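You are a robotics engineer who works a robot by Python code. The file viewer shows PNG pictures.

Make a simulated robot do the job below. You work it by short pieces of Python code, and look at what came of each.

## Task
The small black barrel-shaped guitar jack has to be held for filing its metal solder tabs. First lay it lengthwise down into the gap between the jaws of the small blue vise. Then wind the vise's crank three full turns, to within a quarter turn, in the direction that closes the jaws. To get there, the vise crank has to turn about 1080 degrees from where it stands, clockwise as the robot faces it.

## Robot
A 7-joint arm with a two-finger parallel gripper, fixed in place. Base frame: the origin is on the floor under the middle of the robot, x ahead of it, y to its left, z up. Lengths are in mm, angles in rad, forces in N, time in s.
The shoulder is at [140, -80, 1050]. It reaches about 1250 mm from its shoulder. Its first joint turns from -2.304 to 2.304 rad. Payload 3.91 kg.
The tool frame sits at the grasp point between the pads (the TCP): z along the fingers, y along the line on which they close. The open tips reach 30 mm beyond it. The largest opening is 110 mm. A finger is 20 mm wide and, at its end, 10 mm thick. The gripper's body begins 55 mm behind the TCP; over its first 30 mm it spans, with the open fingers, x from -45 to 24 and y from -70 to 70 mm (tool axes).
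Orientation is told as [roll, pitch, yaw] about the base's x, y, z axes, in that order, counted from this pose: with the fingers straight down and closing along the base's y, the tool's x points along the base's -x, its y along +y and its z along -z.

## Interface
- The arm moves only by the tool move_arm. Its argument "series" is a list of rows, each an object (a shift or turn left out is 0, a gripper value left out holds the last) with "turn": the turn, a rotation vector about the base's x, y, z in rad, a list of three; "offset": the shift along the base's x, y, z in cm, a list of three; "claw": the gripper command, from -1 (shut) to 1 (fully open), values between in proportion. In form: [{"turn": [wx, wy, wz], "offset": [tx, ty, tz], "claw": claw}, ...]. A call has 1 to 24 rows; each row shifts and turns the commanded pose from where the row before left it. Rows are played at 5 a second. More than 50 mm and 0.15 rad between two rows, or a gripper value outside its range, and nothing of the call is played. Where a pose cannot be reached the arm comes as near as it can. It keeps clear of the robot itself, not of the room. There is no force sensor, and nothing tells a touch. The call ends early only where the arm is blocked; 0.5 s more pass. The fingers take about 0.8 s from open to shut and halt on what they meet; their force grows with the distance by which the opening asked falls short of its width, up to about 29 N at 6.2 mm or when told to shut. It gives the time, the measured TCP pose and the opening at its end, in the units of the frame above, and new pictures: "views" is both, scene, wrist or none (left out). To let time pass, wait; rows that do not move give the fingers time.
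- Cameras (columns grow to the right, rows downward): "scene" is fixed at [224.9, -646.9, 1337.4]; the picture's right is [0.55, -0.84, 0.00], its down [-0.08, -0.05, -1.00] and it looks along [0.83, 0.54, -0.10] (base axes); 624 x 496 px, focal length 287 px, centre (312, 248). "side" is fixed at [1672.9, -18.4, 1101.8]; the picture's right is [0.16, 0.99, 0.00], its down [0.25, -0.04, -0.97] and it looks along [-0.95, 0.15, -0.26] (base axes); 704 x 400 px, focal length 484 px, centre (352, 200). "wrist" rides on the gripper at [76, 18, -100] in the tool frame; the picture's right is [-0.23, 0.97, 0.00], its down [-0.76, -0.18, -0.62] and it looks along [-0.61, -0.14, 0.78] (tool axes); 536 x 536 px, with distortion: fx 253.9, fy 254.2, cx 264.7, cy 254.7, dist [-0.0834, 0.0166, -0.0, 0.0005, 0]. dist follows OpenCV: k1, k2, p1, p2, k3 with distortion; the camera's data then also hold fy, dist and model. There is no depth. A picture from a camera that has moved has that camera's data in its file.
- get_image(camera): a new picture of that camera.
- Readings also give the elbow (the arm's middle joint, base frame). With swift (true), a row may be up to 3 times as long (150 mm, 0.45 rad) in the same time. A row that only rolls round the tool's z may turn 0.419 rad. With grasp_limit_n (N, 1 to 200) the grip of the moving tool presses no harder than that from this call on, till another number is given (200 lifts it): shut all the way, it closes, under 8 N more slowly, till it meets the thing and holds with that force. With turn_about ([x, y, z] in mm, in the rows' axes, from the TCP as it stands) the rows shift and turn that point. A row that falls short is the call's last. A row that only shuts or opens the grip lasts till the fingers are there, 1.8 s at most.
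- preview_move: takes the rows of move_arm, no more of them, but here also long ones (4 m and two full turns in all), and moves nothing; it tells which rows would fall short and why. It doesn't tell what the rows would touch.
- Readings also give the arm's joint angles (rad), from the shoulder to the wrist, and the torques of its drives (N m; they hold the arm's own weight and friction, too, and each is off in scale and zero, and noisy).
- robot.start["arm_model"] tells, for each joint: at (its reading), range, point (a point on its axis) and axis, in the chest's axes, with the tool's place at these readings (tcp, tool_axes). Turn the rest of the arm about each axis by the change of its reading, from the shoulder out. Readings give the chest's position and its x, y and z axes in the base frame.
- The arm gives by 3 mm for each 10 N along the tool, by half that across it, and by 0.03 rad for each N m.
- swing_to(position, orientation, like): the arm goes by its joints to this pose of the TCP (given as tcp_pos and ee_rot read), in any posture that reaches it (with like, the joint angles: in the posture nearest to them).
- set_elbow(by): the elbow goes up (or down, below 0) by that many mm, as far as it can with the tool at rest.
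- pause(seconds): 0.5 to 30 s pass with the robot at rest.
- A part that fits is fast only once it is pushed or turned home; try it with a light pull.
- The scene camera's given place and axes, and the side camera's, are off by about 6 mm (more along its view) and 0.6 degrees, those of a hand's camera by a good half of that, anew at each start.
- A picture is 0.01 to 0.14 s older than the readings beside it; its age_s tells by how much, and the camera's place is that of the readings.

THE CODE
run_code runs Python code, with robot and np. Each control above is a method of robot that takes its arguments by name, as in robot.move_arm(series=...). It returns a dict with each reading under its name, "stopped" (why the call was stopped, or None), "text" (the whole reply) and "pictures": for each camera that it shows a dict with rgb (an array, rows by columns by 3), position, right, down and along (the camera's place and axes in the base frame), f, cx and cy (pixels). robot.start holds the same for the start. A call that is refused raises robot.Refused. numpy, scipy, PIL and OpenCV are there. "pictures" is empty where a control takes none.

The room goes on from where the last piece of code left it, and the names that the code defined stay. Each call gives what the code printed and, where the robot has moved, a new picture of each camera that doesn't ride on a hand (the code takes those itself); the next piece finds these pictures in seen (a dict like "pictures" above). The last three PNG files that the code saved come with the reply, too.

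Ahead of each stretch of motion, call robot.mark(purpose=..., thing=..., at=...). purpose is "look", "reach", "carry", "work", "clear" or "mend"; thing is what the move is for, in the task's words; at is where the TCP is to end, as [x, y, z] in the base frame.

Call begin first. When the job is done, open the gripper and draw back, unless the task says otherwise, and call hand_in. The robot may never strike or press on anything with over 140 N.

Request:
begin()

```text
The code runs in /workdir/runs/start0.
t: 0.0
tcp_pos: [655.2, -4.5, 1039.8]
ee_rot: [0.001, -0.001, -0.001]
finger_gap: 109.8
joint angles: [-0.14, 0.182, 0.007, 2.19, -0.002, 0.768, 0.148]
joint torques: [-0.01, -27.76, -0.29, -13.39, 0.19, 0.23, 0.12]
elbow: [279.3, -57.9, 1571.9]
chest position: [140.6, -0.2, 1049.8]
chest axes: [[1.0, -0.0002, -0.0001], [0.0002, 1.0, 0.0], [0.0001, 0.0, 1.0]]
at 0 s; pictures: scene, side
```

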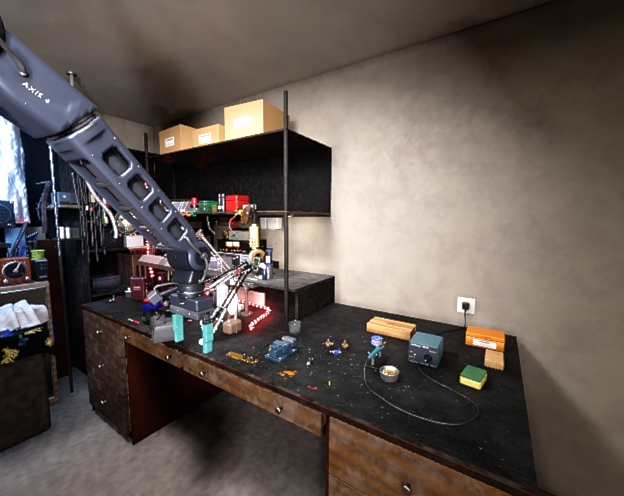

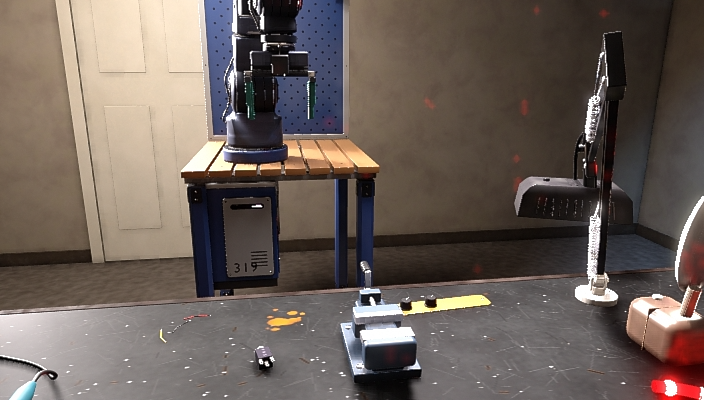

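```python
from PIL import Image
import cv2
print(robot.start.keys())
print(robot.start['arm_model'])
P=robot.start['pictures']
for k,v in P.items():
    print(k,{a:b for a,b in v.items() if a!='rgb'})
def crop(rgb,box,s,name):
    im=Image.fromarray(rgb).crop(box); im=im.resize((im.width*s,im.height*s),Image.BICUBIC); im.save(name)
crop(P['scene']['rgb'],(220,300,400,420),6,'a.png')
crop(P['side']['rgb'],(230,240,460,400),5,'b.png')
r=robot.get_image(camera='wrist')
print(r.keys()); w=r['pictures']['wrist']
print({a:b for a,b in w.items() if a!='rgb'})
crop(w['rgb'],(0,0,536,536),2,'c.png')
```

```text
dict_keys(['stopped', 'text', 't', 'tcp_pos', 'ee_rot', 'finger_gap', 'joint angles', 'joint torques', 'elbow', 'chest position', 'chest axes', 'pictures', 'arm_model'])
{'at': [-0.13893, 0.18186, 0.00785, 2.19126, -0.00244, 0.76829, 0.14835], 'range': [[-2.25147, 2.25147], [-1.46608, 2.05949], [-2.56563, 2.56563], [0.03491, 2.56563], [-2.86234, 2.86234], [-2.00713, 2.00713], [-3.00197, 3.00197]], 'point': [[0.0, -80.0, -169.8], [-0.1, -80.0, 0.2], [29.0, -75.9, 159.8], [140.1, -60.0, 524.0], [281.6, -39.0, 440.2], [515.0, -4.2, 196.1], [515.0, -4.2, 126.1]], 'axis': [[0.0001, 0.0, -1.0], [-0.1385, 0.9904, 0.0], [0.1791, 0.0251, 0.9835], [-0.1461, 0.9893, 0.0014], [0.6875, 0.1025, -0.7189], [-0.1479, 0.989, -0.0004], [0.0002, -0.0004, -1.0]], 'slides': [False, False, False, False, False, False, False], 'tcp': [515.1, -4.3, -8.9], 'tool_axes': [[-1.0, 0.0, -0.0002], [0.0, 1.0, -0.0004], [0.0002, -0.0004, -1.0]]}
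scene {'position': array([ 224.9, -646.9, 1337.4]), 'right': array([ 0.546 , -0.8378,  0.    ]), 'down': array([-0.0811, -0.0529, -0.9953]), 'along': array([ 0.8338,  0.5435, -0.0968]), 'f': 287.3, 'cx': 312.0, 'cy': 248.0, 'age_s': 0.024}
wrist {'position': array([ 579. ,   13.3, 1141.5]), 'right': array([0.2274, 0.9738, 0.0015]), 'down': array([ 0.761 , -0.1786,  0.6237]), 'along': array([ 0.6076, -0.1406, -0.7816]), 'f': 253.9, 'cx': 264.7, 'cy': 254.7, 'fy': 254.2, 'dist': array([-0.0834,  0.0166, -0.    ,  0.0005,  0.    ]), 'model': 'radial', 'age_s': 0.033}
side {'position': array([1672.9,  -18.4, 1101.8]), 'right': array([0.1566, 0.9877, 0.    ]), 'down': array([ 0.2535, -0.0402, -0.9665]), 'along': array([-0.9546,  0.1514, -0.2566]), 'f': 483.6, 'cx': 352.0, 'cy': 200.0, 'age_s': 0.02}
dict_keys(['stopped', 'text', 'taken', 'pictures'])
{'position': array([ 579. ,   13.3, 1141.5]), 'right': array([0.2274, 0.9738, 0.0015]), 'down': array([ 0.761 , -0.1786,  0.6237]), 'along': array([ 0.6076, -0.1406, -0.7816]), 'f': 253.9, 'cx': 264.7, 'cy': 254.7, 'fy': 254.2, 'dist': array([-0.0834,  0.0166, -0.    ,  0.0005,  0.    ]), 'model': 'radial', 'age_s': 0.033}
at 0 s; pictures: a.png, b.png, c.png
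```

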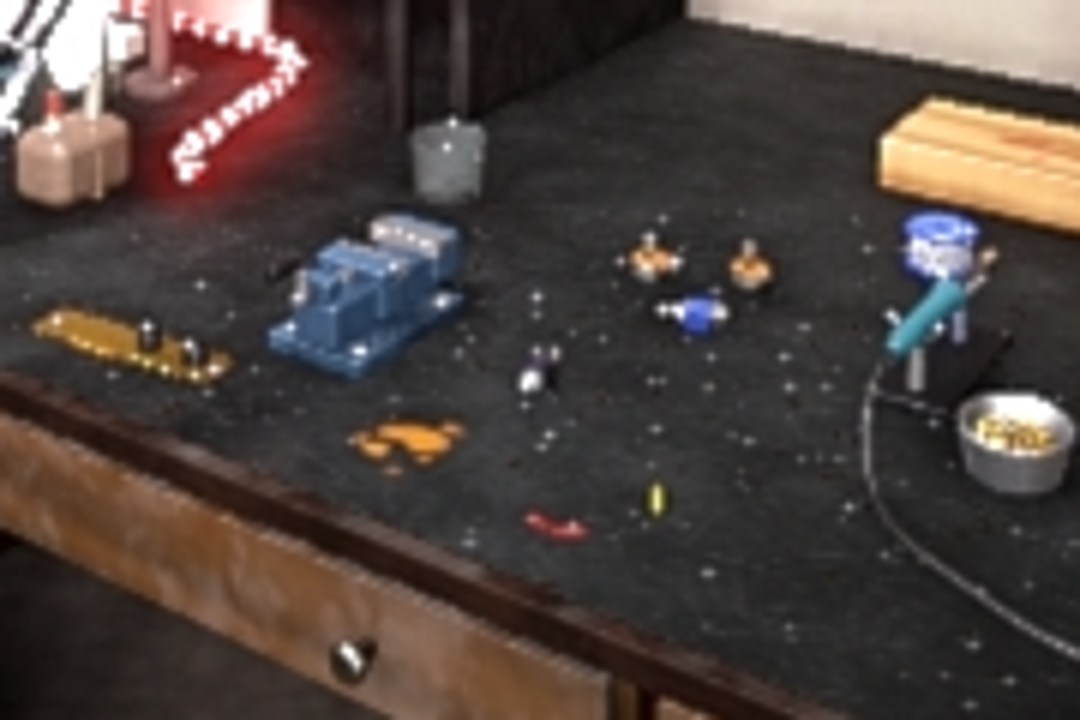

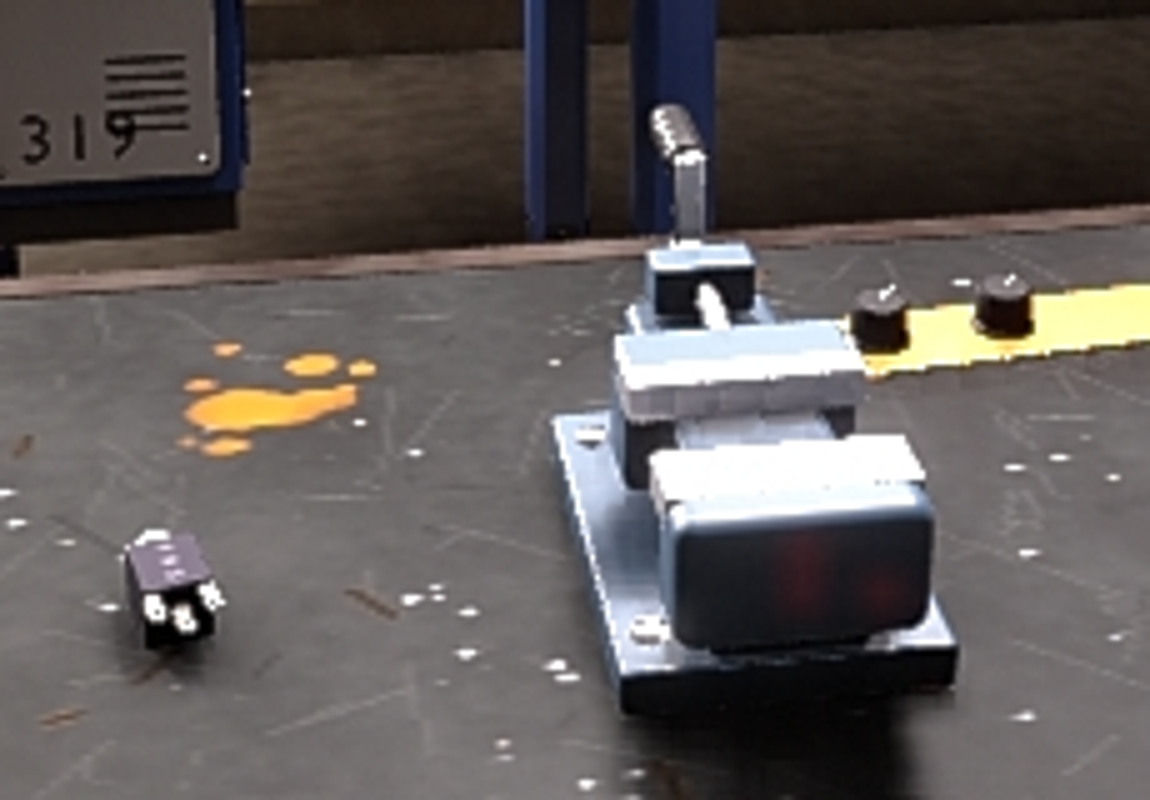

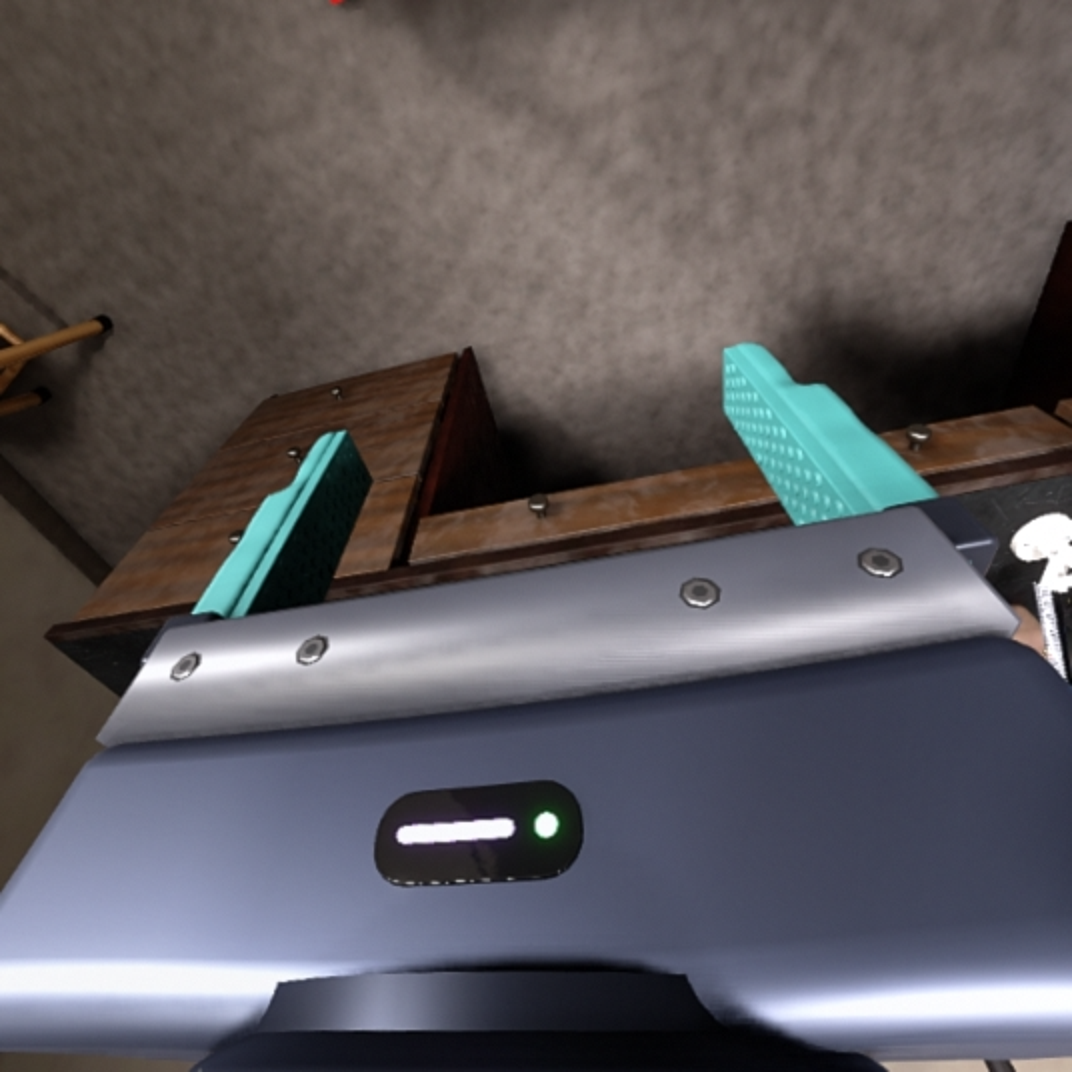

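```python
def ray(c,u,v):
    if 'dist' in c and c.get('dist') is not None:
        K=np.array([[c['f'],0,c['cx']],[0,c['fy'],c['cy']],[0,0,1.]])
        x,y=cv2.undistortPointsIter(np.array([[[u,v]]],float),K,np.array(c['dist'],float),None,None,(cv2.TERM_CRITERIA_COUNT,50,0))[0,0]
    else:
        x=(u-c['cx'])/c['f']; y=(v-c['cy'])/c['f']
    d=np.array(c['along'])+x*np.array(c['right'])+y*np.array(c['down'])
    return np.array(c['position'],float),d/np.linalg.norm(d)
def proj(c,p):
    q=np.array(p,float)-c['position']; z=q@c['along']; x=q@c['right']/z; y=q@c['down']/z
    if 'dist' in c:
        k1,k2,p1,p2,k3=c['dist']; r2=x*x+y*y; s=1+k1*r2+k2*r2*r2+k3*r2**3
        x,y=x*s+2*p1*x*y+p2*(r2+2*x*x), y*s+p1*(r2+2*y*y)+2*p2*x*y
        return np.array([c['cx']+c['f']*x,c['cy']+c['fy']*y])
    return np.array([c['cx']+c['f']*x,c['cy']+c['f']*y])
def tri(*obs):
    A=np.zeros((3,3));b=np.zeros(3);rs=[]
    for c,u,v in obs:
        o,d=ray(c,u,v);M=np.eye(3)-np.outer(d,d);A+=M;b+=M@o;rs.append((o,M))
    p=np.linalg.solve(A,b)
    return p.round(1),[round(float(np.linalg.norm(M@(p-o))),1) for o,M in rs]
def onz(c,u,v,z):
    o,d=ray(c,u,v);return (o+d*(z-o[2])/d[2]).round(1)
sc,sd=P['scene'],P['side']
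A=lambda x,y:(sc,x/6+220-.5,y/6+300-.5)
B=lambda x,y:(sd,x/5+230-.5,y/5+240-.5)
for n,a,b in [('jack',(538,370),(175,585)),('base far right top',(463,298),(620,680)),('base near right top',(352,362),(555,415)),('handle tip',(270,277),(668,118)),('knob1',(195,350),(880,320)),('knob2',(148,333),(1003,305)),('stain',(405,440),(265,410)),('fixed jaw right top',(440,232),(660,470)),('screw near right',(360,350),(590,435)),('screw far right',(443,298),(648,628))]:
    print(n,tri(A(*a),B(*b)))
# averaged pictures
def avg(cam,n=6):
    ims=[robot.get_image(camera=cam)['pictures'][cam] for i in range(n)]
    c=dict(ims[-1]); c['rgb']=np.mean([i['rgb'] for i in ims],0).astype(np.uint8); return c
s1=avg('scene'); s2=avg('side')
def crop(rgb,box,s,name,g=1.0):
    rgb=(255*(rgb/255.)**g).astype(np.uint8)
    im=Image.fromarray(rgb).crop(box); im=im.resize((im.width*s,im.height*s),Image.BICUBIC); im.save(name)
crop(s1['rgb'],(255,325,325,375),15,'a.png',0.7)
crop(s2['rgb'],(330,250,430,390),8,'b.png',0.8)
print(proj(sc,robot.start['tcp_pos']),proj(sd,robot.start['tcp_pos']))
```

```text
jack (array([1145.5,  -38.1,  771.3]), [4.6, 4.6])
base far right top (array([1200. ,   62.8,  773. ]), [6.0, 6.0])
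base near right top (array([1078.6,   65.2,  773.9]), [7.3, 7.3])
handle tip (array([1036.8,  101.9,  840.7]), [5.2, 5.2])
knob1 (array([1034.6,  168. ,  772.3]), [6.8, 6.8])
knob2 (array([1030.8,  208.1,  773.7]), [8.4, 8.4])
stain (array([1039.3,  -12.1,  760.9]), [8.3, 8.3])
fixed jaw right top (array([1190.5,   74.7,  821.5]), [8.1, 8.1])
screw near right (array([1093.8,   71.8,  774.9]), [6.3, 6.3])
screw far right (array([1186.4,   71.2,  776.3]), [5.6, 5.6])
[193.74018685 336.6468164 ] [280.82047928 102.92776782]
at 0 s; pictures: a.png, b.png
```

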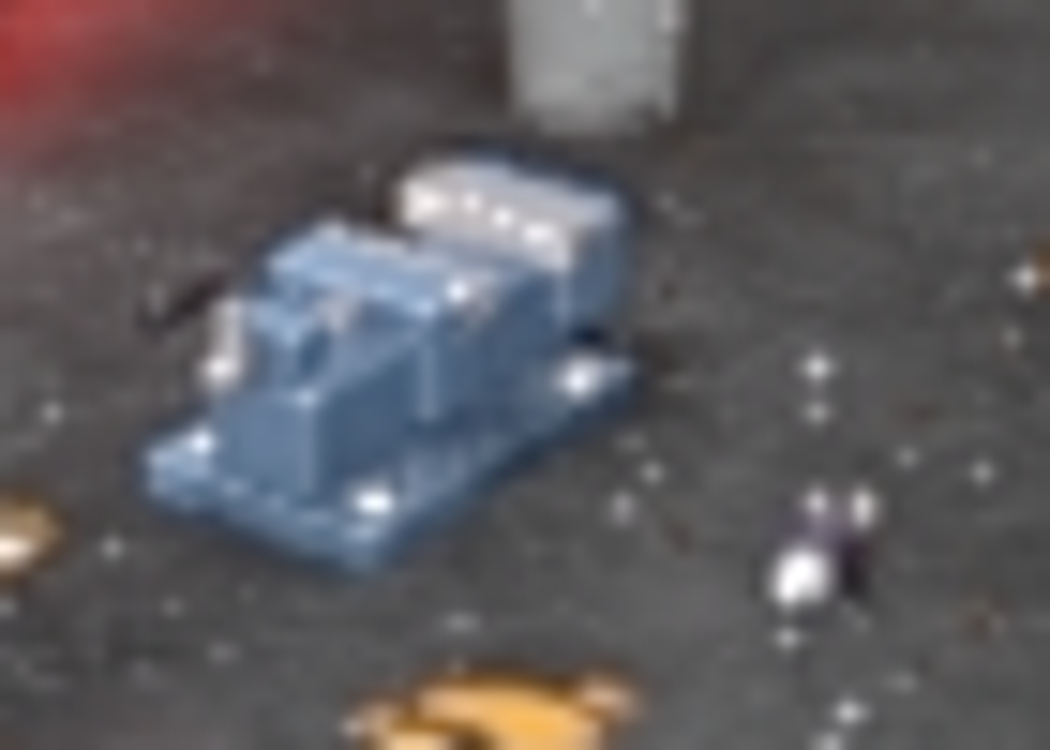

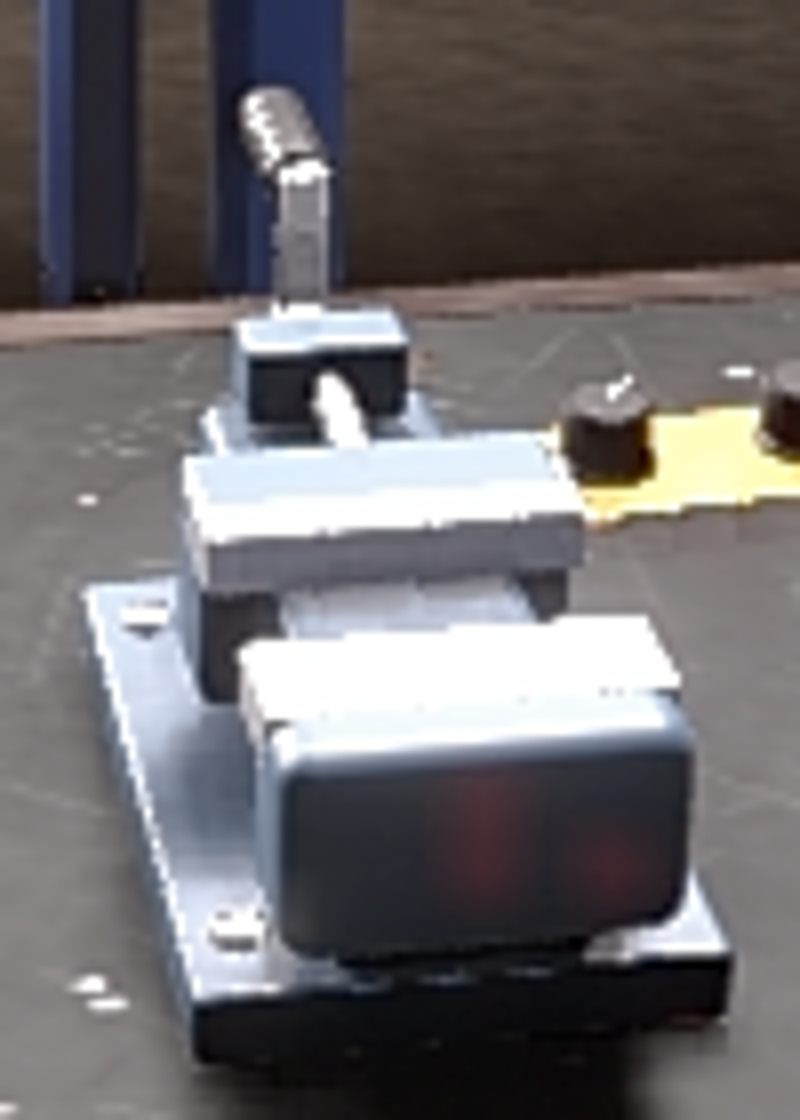

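```python
from scipy.spatial.transform import Rotation as Rot
R0=np.diag([-1.,1,-1])
def Rof(rpy): return Rot.from_euler('xyz',rpy).as_matrix()@R0
def rpyof(R): return Rot.from_matrix(R@R0.T).as_euler('xyz')
def rv(v): return Rot.from_rotvec(v).as_matrix()
cmd={'p':np.array([655.4,-4.4,1040.5]),'R':Rof([0,0,0]),'g':110.}
claw=lambda g: float(np.clip(g/55.-1,-1,1))
def rows_from(poses,p=None,R=None):
    p=cmd['p'] if p is None else p; R=cmd['R'] if R is None else R; rows=[]
    for q,S,g in poses:
        r={'offset':[float(x) for x in (q-p)/10],'turn':[float(x) for x in Rot.from_matrix(S@R.T).as_rotvec()]}
        if g is not None: r['claw']=claw(g)
        rows.append(r); p,R=q,S
    return rows
def path(p1,R1=None,g=None,via=None,vmax=42,wmax=0.13,nmin=2):
    p0,Ra=cmd['p'],cmd['R']; p1=np.array(p1,float); R1=Ra if R1 is None else R1
    w=Rot.from_matrix(R1@Ra.T).as_rotvec()
    ctrl=[p0]+([np.array(v,float) for v in via] if via else [])+[p1]
    def bez(s):
        c=ctrl
        while len(c)>1: c=[a*(1-s)+b*s for a,b in zip(c[:-1],c[1:])]
        return c[0]
    for n in range(nmin,60):
        t=np.arange(n+1)/n; s=0.5*t+0.5*(3*t*t-2*t**3)
        ps=[bez(x) for x in s]
        if max(np.linalg.norm(np.diff(ps,axis=0),axis=1))<=vmax and np.max(np.diff(s))*np.linalg.norm(w)<=wmax: break
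    return [(ps[i],rv(w*s[i])@Ra,g) for i in range(1,n+1)]
log=[]
def play(poses,views='none',**kw):
    for i in range(0,len(poses),24):
        ch=poses[i:i+24]
        a=dict(series=rows_from(ch),**kw)
        if views!='none' and i+24>=len(poses): a['views']=views
        r=robot.move_arm(**a)
        cmd['p'],cmd['R']=ch[-1][0].copy(),ch[-1][1].copy()
        if ch[-1][2] is not None: cmd['g']=ch[-1][2]
        log.append(r)
        print('t',r['t'],'stop',r['stopped'],'tcp',r['tcp_pos'],'cmd',cmd['p'].round(1),'rot',r['ee_rot'],rpyof(cmd['R']).round(3),'gap',r['finger_gap'],'q',r['joint angles'],'tau',r['joint torques'])
        if r['stopped']: print(r['text']); break
    return r
def prev(*poses):
    r=robot.preview_move(series=rows_from([(np.array(p,float),R,None) for p,R in poses])); print(r['text'])
prev(((1080,-10,920),Rof([0,-.2,0])),((1145,-38,850),Rof([0,0,1.57])),((1145,-38,793),Rof([0,0,1.57])))
prev(((1080,-10,920),Rof([0,-.2,0])),((1165,100,880),Rof([0,0,0])),((1165,100,830),Rof([0,0,0])))
prev(((1080,-10,920),Rof([0,-.2,0])),((1165,100,880),Rof([0,-.15,0])),((1165,100,830),Rof([0,-.15,0])))
for n,(u,v) in dict(mj_r=(205,545),mj_l=(583,515),fj_r=(240,650),fj_l=(645,618),mjb_r=(185,458),mjb_l=(548,432)).items():
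    print(n,onz(sd,u/8+330-.5,v/8+250-.5,815))
print([onz(sd,x/5+229.5,y/5+239.5,775) for x,y in [(128,545),(192,533),(145,592),(212,580)]])
```

```text
every row is in reach
every row is in reach
every row is in reach
mj_r [1152.6   67.9  815. ]
mj_l [1152.5  126.6  815. ]
fj_r [1183.6   67.9  815. ]
fj_l [1183.9  127.6  815. ]
mjb_r [1124.6   69.4  815. ]
mjb_l [1125.   128.1  815. ]
[array([1136.6,  -53.2,  775. ]), array([1133.6,  -37.8,  775. ]), array([1157.7,  -48.5,  775. ]), array([1155.1,  -32.9,  775. ])]
at 0 s; pictures: scene, side
```

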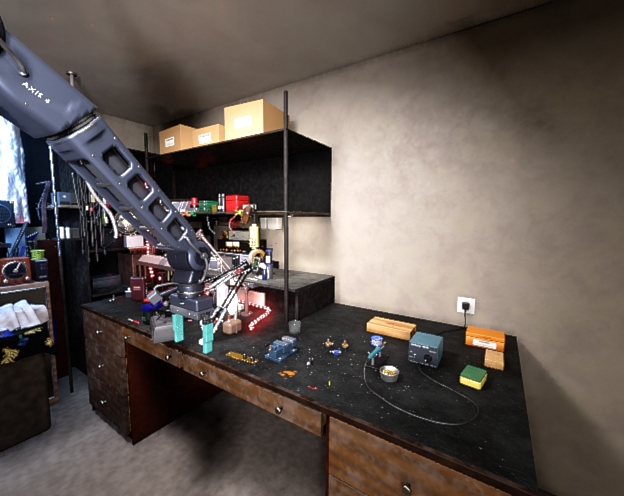

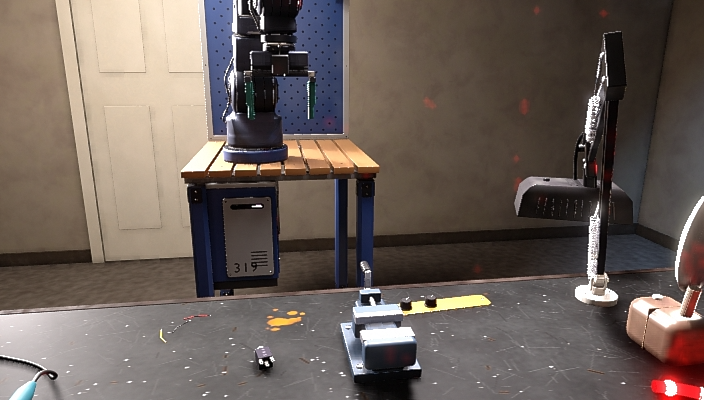

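```python
Rs=Rof(robot.start['ee_rot'])
camT={k:Rs.T@w[k] for k in('right','down','along')}
print(camT, Rs.T@(w['position']-np.array(robot.start['tcp_pos'])))
def wcam(p,R):
    c=dict(w); c['position']=np.array(p)+R@np.array([76,18,-100.])
    for k in camT:c[k]=R@camT[k]
    return c
def box(lo,hi):
    return np.array([[x,y,z] for x in(lo[0],hi[0]) for y in(lo[1],hi[1]) for z in(lo[2],hi[2])],float)
def sim(p,R,g):
    c=wcam(p,R); im=np.zeros((536,536,3),np.uint8)
    def hull(pts,col): cv2.fillConvexPoly(im,cv2.convexHull(np.array([proj(c,q) for q in pts]).astype(np.int32)),col)
    hull(box((1078,60,760),(1200,135,770)),(0,0,160))
    hull(box((1184,68,780),(1205,128,815)),(100,100,255));hull(box((1125,68,780),(1152,128,815)),(100,100,255))
    hull(box((1035,93,832),(1065,103,842)),(255,255,0));hull(box((1125,-50,760),(1165,-34,776)),(255,0,0))
    for s in(1,-1): hull([p+R@q for q in box((-10,s*g/2,-55),(10,s*(g/2+12),30))],(0,200,200))
    cv2.fillConvexPoly(im,np.array([[80,310],[460,253],[536,350],[536,536],[0,536]]),(90,90,90))
    return im
ims=[sim(np.array(p,float),Rof(o),g) for p,o,g in [((1100,20,920),(0,-.2,0),110),((1120,30,900),(0,-.1,0),60),((1120,60,920),(0,-.1,0),110),((1130,0,900),(0,-.1,0.4),110),((1130,30,900),(0,-.1,0.7),110),((1145,-38,860),(0,0,1.7),70)]]
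Image.fromarray(np.vstack([np.hstack(ims[:3]),np.hstack(ims[3:])])).save('a.png')
```

```text
{'right': array([-2.26427473e-01,  9.74027700e-01, -2.99545814e-04]), 'down': array([-0.76180154, -0.17721588, -0.62311604]), 'along': array([-0.60695839, -0.14077447,  0.78206697])} [  76.11602381   17.8255584  -101.75839222]
at 0 s; pictures: a.png
```

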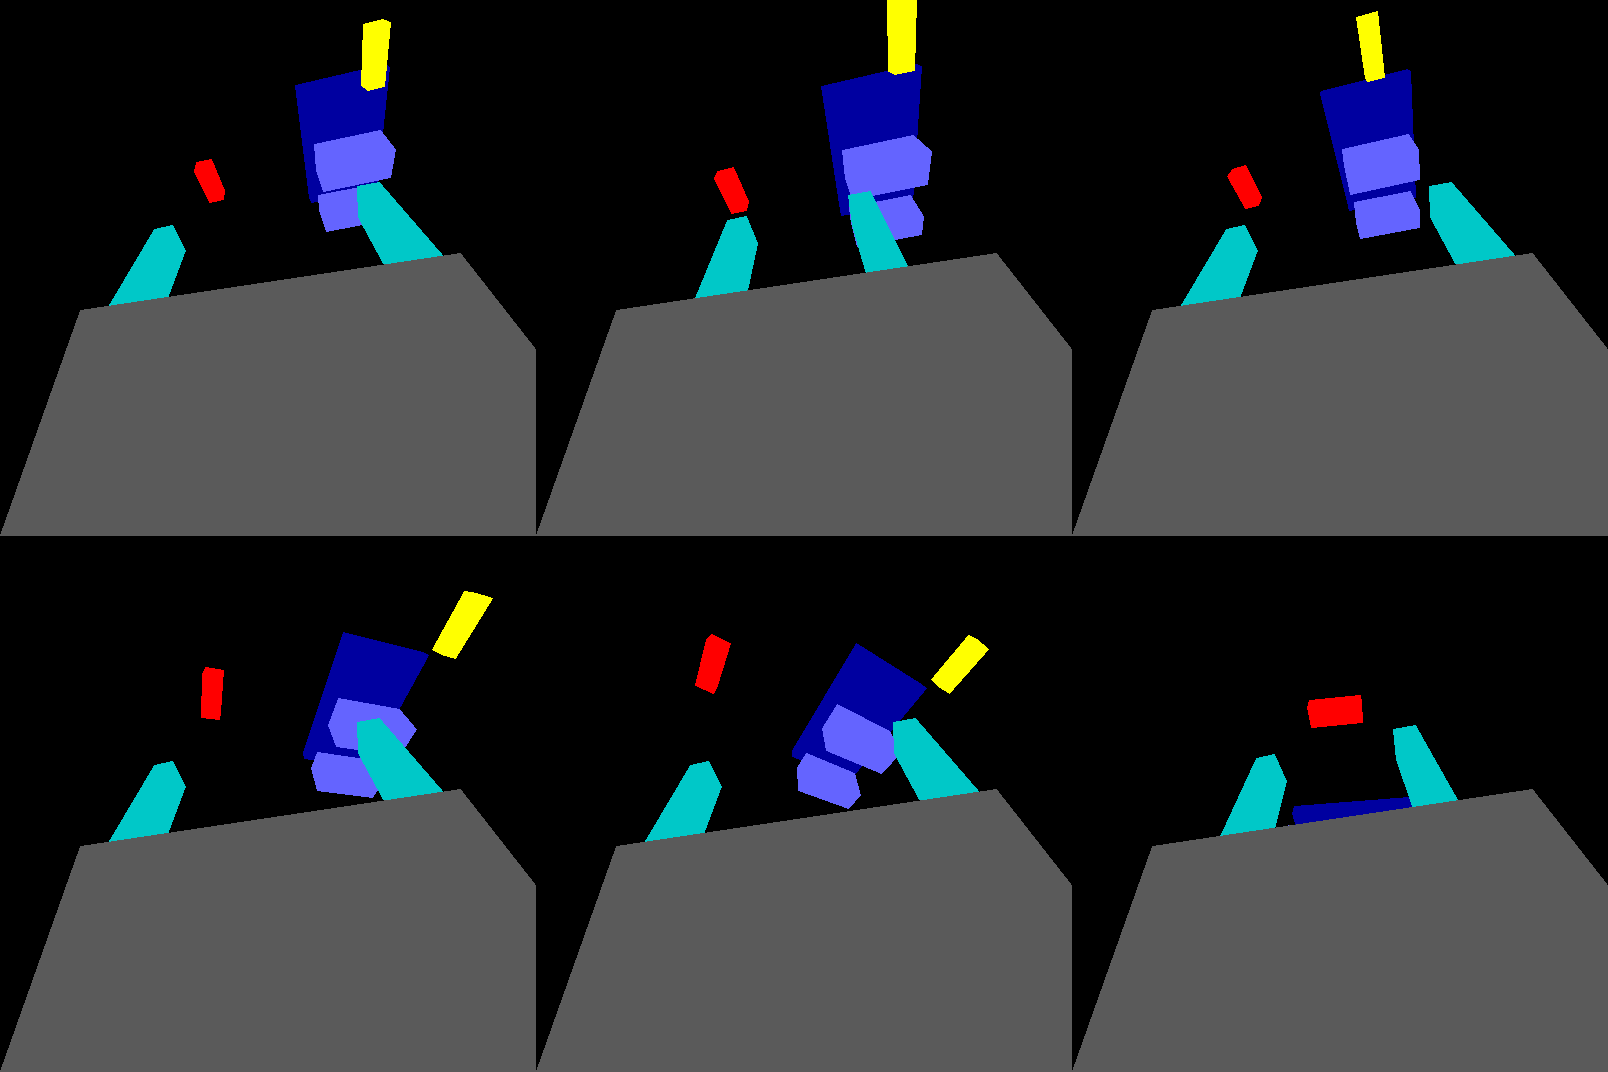

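```python
robot.mark(purpose='reach',thing='guitar jack',at=[1115,40,925])
r=play(path((1115,40,925),Rof([0,-.1,0.25]),110,via=[(950,25,1010)],vmax=48))
W=[avg('wrist')]; S=[avg('side')]; SC=[avg('scene')]; RD=[r]
crop(W[0]['rgb'],(120,0,470,290),4,'a.png',0.8)
print({a:b for a,b in W[0].items() if a!='rgb'})
```

```text
t 3.1 stop None tcp [1116.7, 39.8, 924.9] cmd [1115.   40.  925.] rot [0.003, -0.095, 0.248] [-0.   -0.1   0.25] gap 109.8 q [-0.093, 1.037, 0.061, 0.944, -0.042, 1.065, -0.11] tau [-0.36, -65.18, -0.47, -17.05, 0.33, -0.01, 0.14]
{'position': array([1030.1,   35.4, 1017.2]), 'right': array([-0.0222,  0.9994,  0.0262]), 'down': array([ 0.7209, -0.0021,  0.6931]), 'along': array([ 0.6927,  0.0343, -0.7205]), 'f': 253.9, 'cx': 264.7, 'cy': 254.7, 'fy': 254.2, 'dist': array([-0.0834,  0.0166, -0.    ,  0.0005,  0.    ]), 'model': 'radial', 'age_s': 0.054}
at 3 s; pictures: scene, side, a.png
```

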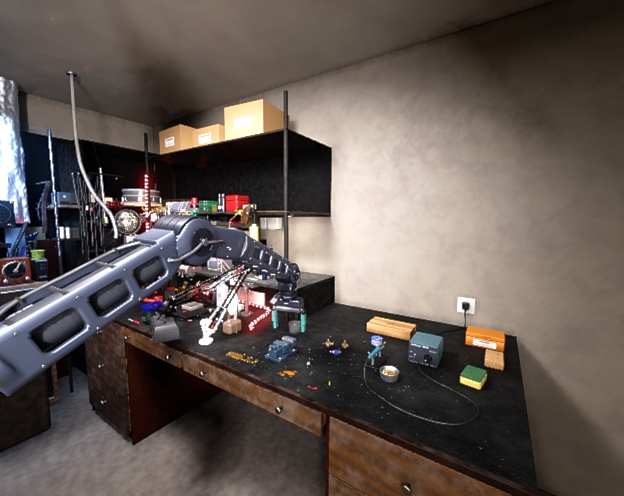

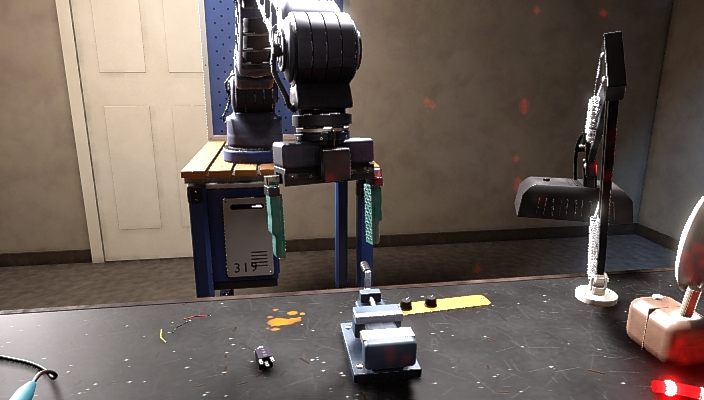

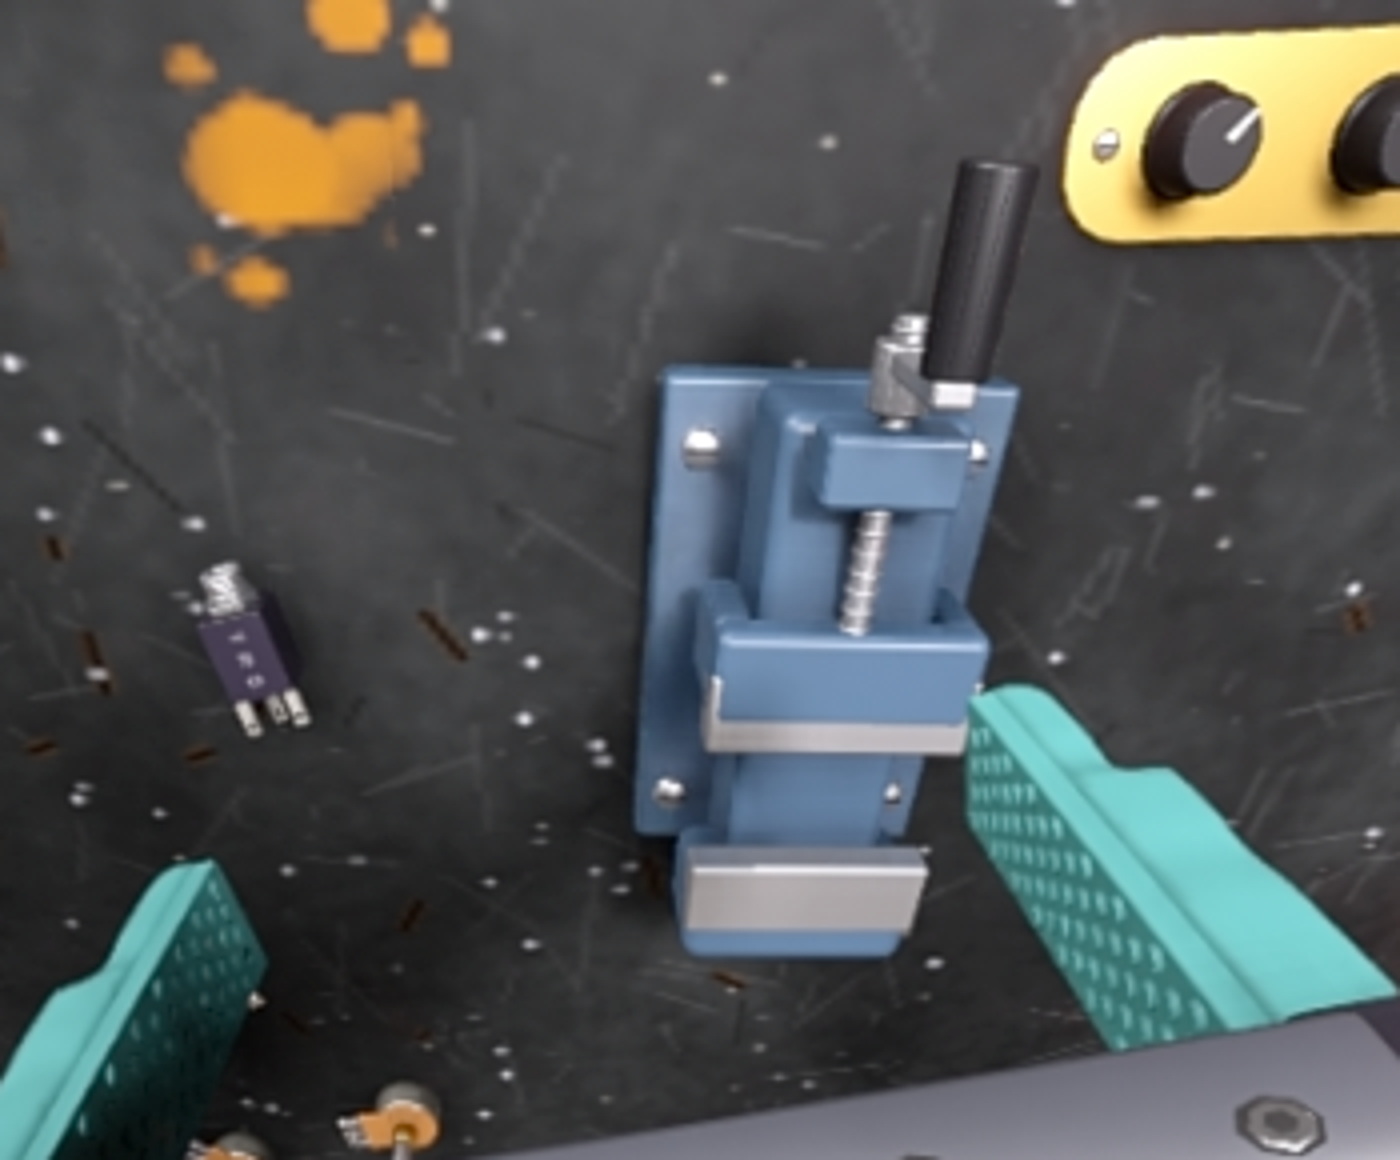

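```python
def gridcrop(rgb,box,s,name,g=0.8,step=10):
    from PIL import ImageDraw
    x0,y0,x1,y1=box
    rgb=(255*(rgb/255.)**g).astype(np.uint8)
    im=Image.fromarray(rgb).crop(box); im=im.resize((im.width*s,im.height*s),Image.BICUBIC)
    d=ImageDraw.Draw(im)
    for x in range((x0//step+1)*step,x1,step):
        X=(x-x0+.5)*s; d.line([X,0,X,8],fill=(0,255,0)); d.text((X+2,8),str(x),fill=(0,255,0))
    for y in range((y0//step+1)*step,y1,step):
        Y=(y-y0+.5)*s; d.line([0,Y,8,Y],fill=(0,255,0)); d.text((10,Y-5),str(y),fill=(0,255,0))
    if name: im.save(name)
    return im
a=gridcrop(W[0]['rgb'],(155,130,215,195),12,None); b=gridcrop(S[0]['rgb'],(240,335,290,385),15,None)
im=Image.new('RGB',(1480,780)); im.paste(a,(0,0)); im.paste(b,(730,0)); im.save('a.png')
gridcrop(W[0]['rgb'],(270,30,390,250),6,'b.png')
gridcrop(S[0]['rgb'],(255,170,395,280),8,'c.png')
```

```text
at 3 s; pictures: a.png, b.png, c.png
```

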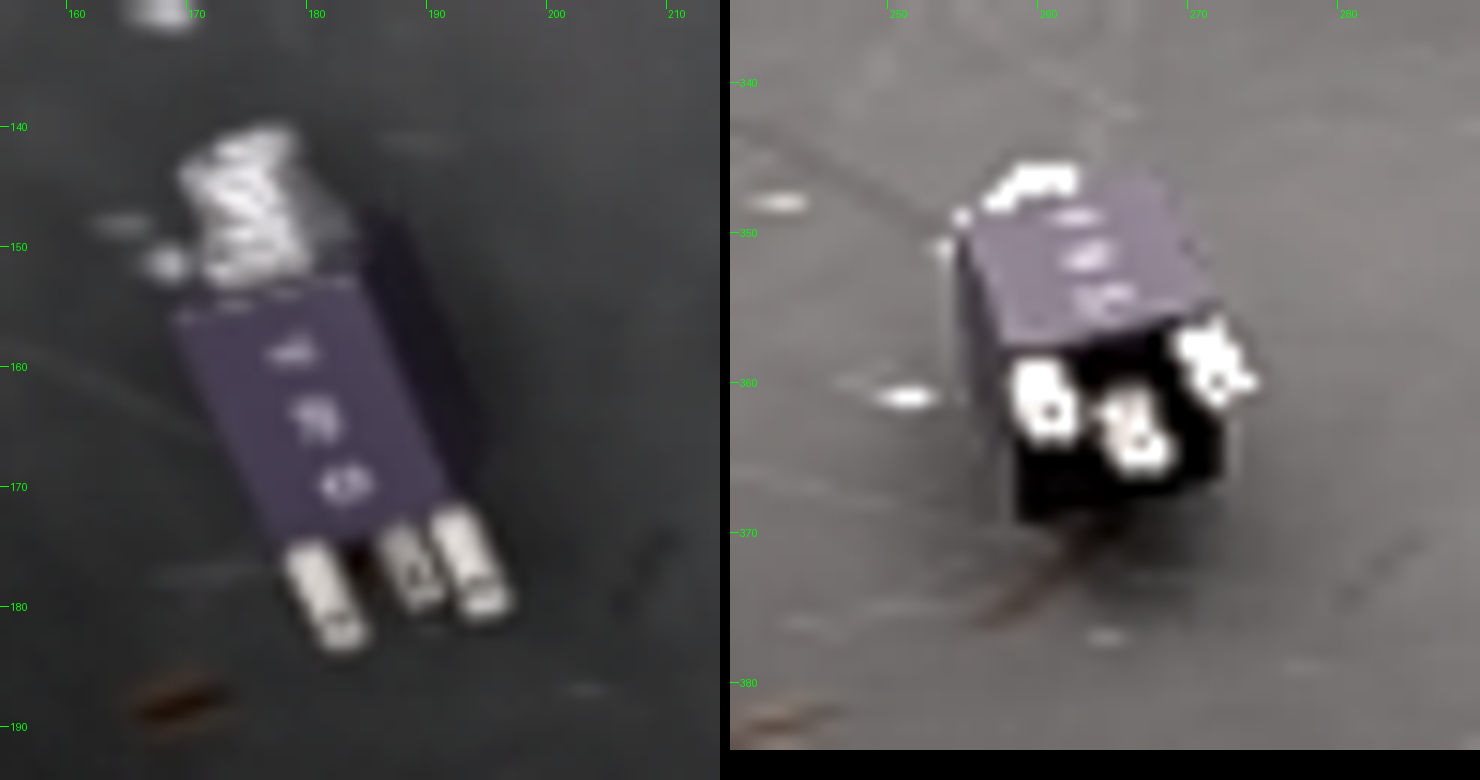

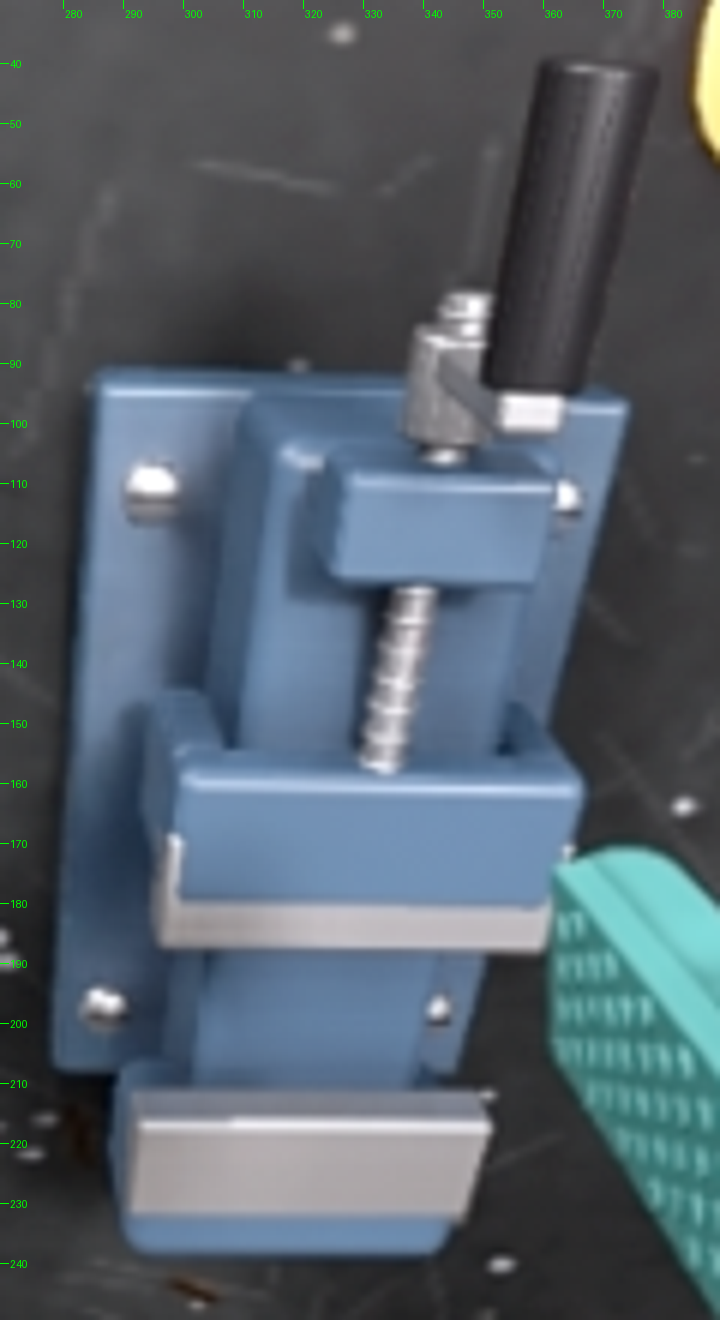

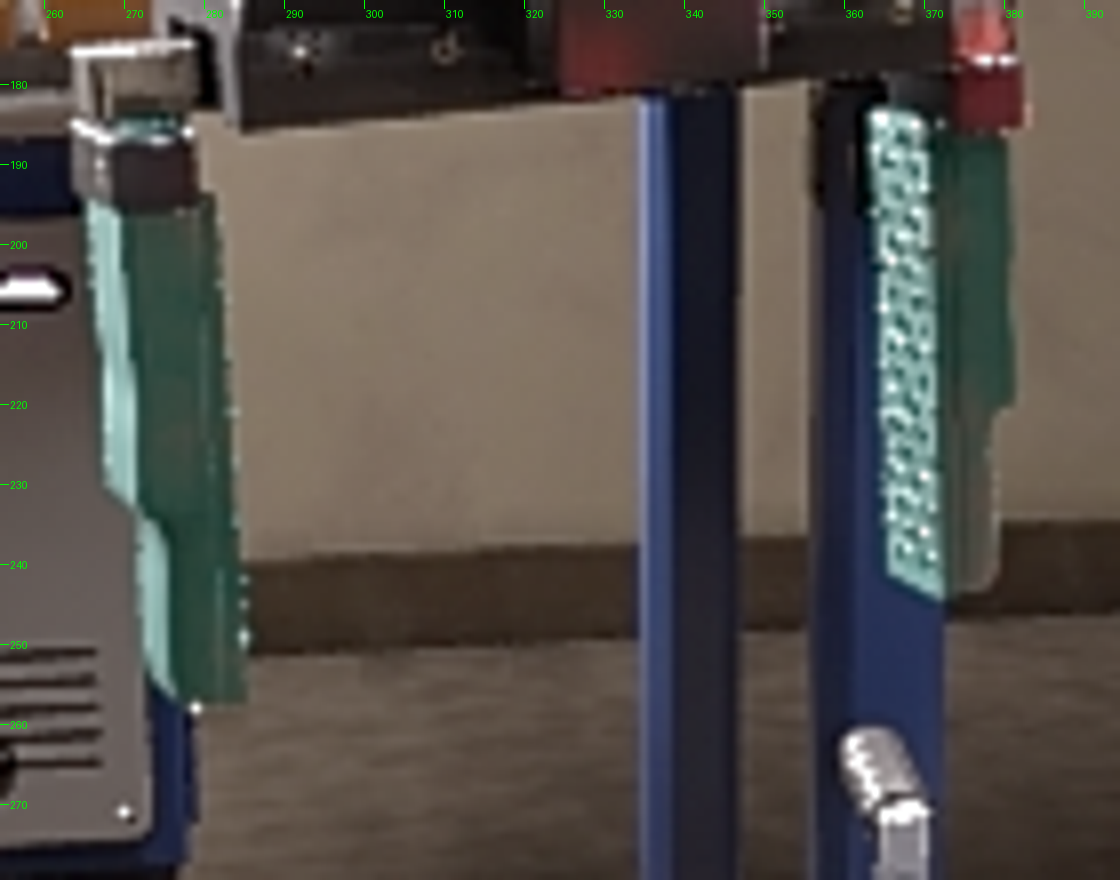

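```python
from scipy.optimize import least_squares
def px(x,y,o,s,ox=0): return ((x-ox)/s+o[0]-.5,y/s+o[1]-.5)
def cen(c,uv,r=2):
    g=c['rgb'].astype(float).mean(2); u,v=uv
    for it in range(2):
        i,j=int(round(u)),int(round(v)); p=g[j-r:j+r+1,i-r-1:i+r+2]; p=np.clip(p-np.median(g[j-5:j+6,i-6:i+7])-10,0,None)
        yy,xx=np.mgrid[j-r:j+r+1,i-r-1:i+r+2]; u,v=(p*xx).sum()/p.sum(),(p*yy).sum()/p.sum()
    return (u,v)
OBS={}  # name -> list of (camkey,uv,sigma)
def add(n,k,uv,s=0.6): OBS.setdefault(n,[]).append((k,tuple(uv),s))
for n,a,b in [('mj_r',(160,948),(205,545)),('mj_l',(548,950),(583,515)),('fj_r',(135,1122),(240,650)),('fj_l',(490,1125),(645,618)),('fjb_r',(128,1215),(265,722)),('fjb_l',(465,1218),(682,688)),('scr_n',(152,490),(145,615)),('scr_f',(103,1007),(238,928)),('base_n',(97,388),(85,588)),('base_f',(52,1072),(195,1000)),('armtop',(530,412),(303,170)),('blk_r',(335,582),(245,352)),('blk_l',(535,585),(408,345)),('htip',(598,68),(268,92))]:
    add(n,0,px(*a,(270,30),6),.8); add(n,'side',px(*b,(330,250),8),.8)
for n,a,b in [('j1',(170,317),(965,222)),('j2',(357,277),(1152,175)),('j3',(452,510),(1220,305)),('j4',(272,552),(1003,347))]:
    add(n,0,px(*a,(155,130),12)); add(n,'side',px(*b,(240,335),15,730))
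for i,(a,b) in enumerate([((427,230),(360,422)),((495,335),(413,452)),((480,634),(410,600)),((531,661),(468,612)),((524,718),(466,654)),((1056,657),(1028,552)),((1147,501),(1015,467)),((1204,492),(1060,457)),((934,962),(1023,716))]):
    add('s%d'%i,0,cen(W[0],px(*a,(120,0),4)),.3); add('s%d'%i,'side',cen(S[0],px(*b,(230,240),5)),.3)
# fingertip observations: (view, cam, tool point, uv)
FT=[(0,'w',(10,54.9,30),(362,172.8)),(0,'w',(-10,54.9,30),(361.5,204.5)),(0,'w',(10,-54.9,30),(172.5,214.5)),(0,'w',(-10,-54.9,30),(186.5,240.8)),
    (0,'s',(-10,-54.9,30),(285.2,257.1)),(0,'s',(-10,54.9,30),(372.6,244.5)),(0,'s',(10,54.9,30),(365.5,241.4))]
CT=np.array([camT[k] for k in('right','down','along')]).T
def toolpose(c):
    R=np.array([c[k] for k in('right','down','along')]).T@CT.T
    R=Rot.from_matrix(R).as_matrix()
    return c['position']-R@np.array([76,18,-100.]),R
print(toolpose(W[0])[0],rpyof(toolpose(W[0])[1]))
for v,k,q,uv in FT:
    p,R=toolpose(W[v]); print(k,q,uv,proj(W[v] if k=='w' else sd,p+R@np.array(q)).round(1))
def mod(c,dp,dr):
    c=dict(c); c['position']=c['position']+dp; M=rv(dr)
    for k in('right','down','along'): c[k]=M@c[k]
    return c
def BA(show=True):
    global CAM,PT,TP,XM
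    names=[n for n in OBS if len(OBS[n])>1]; nv=len(W)
    def cams(x):
        C={'side':mod(sd,x[0:3],x[3:6])}; T={}
        for i in range(nv):
            p,R=toolpose(W[i]); e=x[13+6*i:19+6*i]; p=p+e[:3]; R=rv(e[3:])@R; T[i]=(p,R)
            c=dict(W[i]); c['position']=p+R@(np.array([76,18,-100.])+x[6:9]); M=R@rv(x[9:12])@CT
            c['right'],c['down'],c['along']=M.T; C[i]=c
        return C,T
    n0=13+6*nv
    C,_=cams(np.zeros(n0)); x0=np.r_[np.zeros(n0),np.concatenate([tri(*[(C[k],*uv) for k,uv,s in OBS[n]])[0] for n in names])]
    def f(x):
        C,T=cams(x); r=[x[0:3]/6,x[3:6]/.008,x[6:9]/2.5,x[9:12]/.005]
        for i in range(nv): r+=[x[13+6*i:16+6*i]/.7,x[16+6*i:19+6*i]/.002]
        zs=[]
        for j,n in enumerate(names):
            p=x[n0+3*j:n0+3*j+3]
            for k,uv,s in OBS[n]: r.append((proj(C[k],p)-uv)/s)
            if n[0]=='s' and n[1].isdigit(): zs.append((p[2]-760-x[12])/.3)
        for v,k,q,uv in FT:
            p,R=T[v]; r.append((proj(C[v] if k=='w' else C['side'],p+R@np.array(q,float))-uv)/(1.2 if k=='w' else .7))
        return np.concatenate(r+[zs])
    s=least_squares(f,x0,loss='soft_l1',x_scale='jac'); CAM,TP=cams(s.x); XM=s.x[:13]
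    PT={n:s.x[n0+3*j:n0+3*j+3] for j,n in enumerate(names)}
    print('cost',s.cost,'side',s.x[:6].round(4),'mount',s.x[6:12].round(4),'table',760+s.x[12])
    for i in range(nv): print('view',i,s.x[13+6*i:19+6*i].round(4))
    if show:
        for n in names: print(n,PT[n].round(1),[tuple((proj(CAM[k],PT[n])-uv).round(1).tolist()) for k,uv,_ in OBS[n]])
BA()
```

```text
[1117.11199472   39.39396766  924.93429133] [ 0.00414345 -0.0967321   0.24915822]
w (10, 54.9, 30) (362, 172.8) [357.7 186.5]
w (-10, 54.9, 30) (361.5, 204.5) [358.1 217.5]
w (10, -54.9, 30) (172.5, 214.5) [172.2 225.3]
w (-10, -54.9, 30) (186.5, 240.8) [185.6 250.7]
s (-10, -54.9, 30) (285.2, 257.1) [287.1 255.7]
s (-10, 54.9, 30) (372.6, 244.5) [372.6 242.5]
s (10, 54.9, 30) (365.5, 241.4) [365.9 239. ]
cost 106.48089664934038 side [-6.1708e+00  2.1051e+00 -1.0188e+00  3.6000e-03  1.1000e-03  2.0000e-03] mount [-6.8314e+00 -2.3489e+00 -2.1133e+00  1.2000e-03  3.2000e-03  2.9000e-03] table 762.4327521069988
view 0 [ 0.0588 -0.0271  0.0137 -0.0007  0.0006 -0.0002]
mj_r [1148.8   69.8  816.4] [(-0.1, -0.0), (0.2, -0.0)]
mj_l [1147.9  128.7  816.5] [(-0.4, -0.1), (0.5, -0.2)]
fj_r [1180.1   69.2  816.6] [(0.2, 0.0), (-0.2, 0.1)]
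fj_l [1180.3  128.3  816.7] [(0.3, 0.1), (-0.4, 0.2)]
fjb_r [1199.4   69.6  816.6] [(0.0, 0.0), (-0.0, 0.0)]
fjb_l [1199.7  128.6  816.8] [(0.1, 0.0), (-0.1, 0.1)]
scr_n [1095.8   68.4  775.3] [(-0.0, -0.0), (0.0, -0.0)]
scr_f [1184.1   68.3  774.4] [(0.4, 0.1), (-0.4, 0.1)]
base_n [1082.7   59.6  773.7] [(0.2, 0.0), (-0.3, 0.0)]
base_f [1198.9   59.7  773.6] [(0.4, 0.1), (-0.4, 0.1)]
armtop [1070.8   98.6  842.1] [(0.1, 0.0), (-0.2, 0.1)]
blk_r [1094.8   85.7  821.2] [(-0.3, -0.1), (0.6, -0.1)]
blk_l [1094.6  112.   820.2] [(0.1, 0.0), (-0.2, 0.1)]
htip [1041.2   97.2  844.2] [(0.2, 0.0), (-0.6, 0.2)]
j1 [1136.   -50.9  777. ] [(0.2, -0.0), (-0.3, -0.1)]
j2 [1132.7  -35.3  777.6] [(-0.3, 0.0), (0.3, 0.1)]
j3 [1152.6  -30.4  777.9] [(0.2, -0.0), (-0.2, -0.0)]
j4 [1156.2  -46.7  778. ] [(-0.1, 0.0), (0.1, 0.0)]
s0 [1057.4    9.4  762.4] [(-0.1, -0.0), (0.2, 0.0)]
s1 [1076.6   23.   762.6] [(0.0, -0.0), (-0.0, 0.2)]
s2 [1144.9   16.9  762.4] [(0.0, 0.0), (-0.0, -0.1)]
s3 [1152.3   30.2  762.4] [(-0.0, 0.0), (0.0, -0.1)]
s4 [1168.8   28.   762.3] [(0.0, 0.1), (-0.0, -0.1)]
s5 [1148.1  171.8  762.4] [(0.2, 0.1), (-0.2, 0.1)]
s6 [1107.2  182.   762.4] [(-0.0, 0.0), (0.0, -0.1)]
s7 [1104.2  195.4  762.4] [(0.0, 0.0), (-0.1, -0.0)]
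s8 [1213.4  151.   763.2] [(-2.2, -26.2), (1.0, 0.1)]
at 3 s; pictures: none, as the robot has not moved
```

```python
del OBS['s8']
robot.mark(purpose='reach',thing='guitar jack',at=[1144,-41,835])
r=play(path((1143,-40.8,835),Rof([0,0,0.225]),40,via=[(1140,-35,900)],vmax=35))
W.append(avg('wrist')); S.append(avg('side')); SC.append(avg('scene')); RD.append(r)
gridcrop(W[1]['rgb'],(130,0,536,290),4,'a.png',step=20)
gridcrop(S[1]['rgb'],(230,280,310,380),10,'b.png')
print(toolpose(W[1])[0],rpyof(toolpose(W[1])[1]))
```

```text
t 4.7 stop None tcp [1143.0, -42.8, 834.9] cmd [1143.   -40.8  835. ] rot [-0.002, -0.001, 0.224] [0.    0.    0.225] gap 40.2 q [-0.023, 1.232, 0.045, 0.728, -0.049, 1.183, -0.169] tau [-0.56, -67.65, -1.31, -16.47, 0.11, 0.0, 0.14]
[1144.70809982  -43.43495679  836.50786236] [-0.00191157  0.00035177  0.22435227]
at 5 s; pictures: scene, side, a.png, b.png
```

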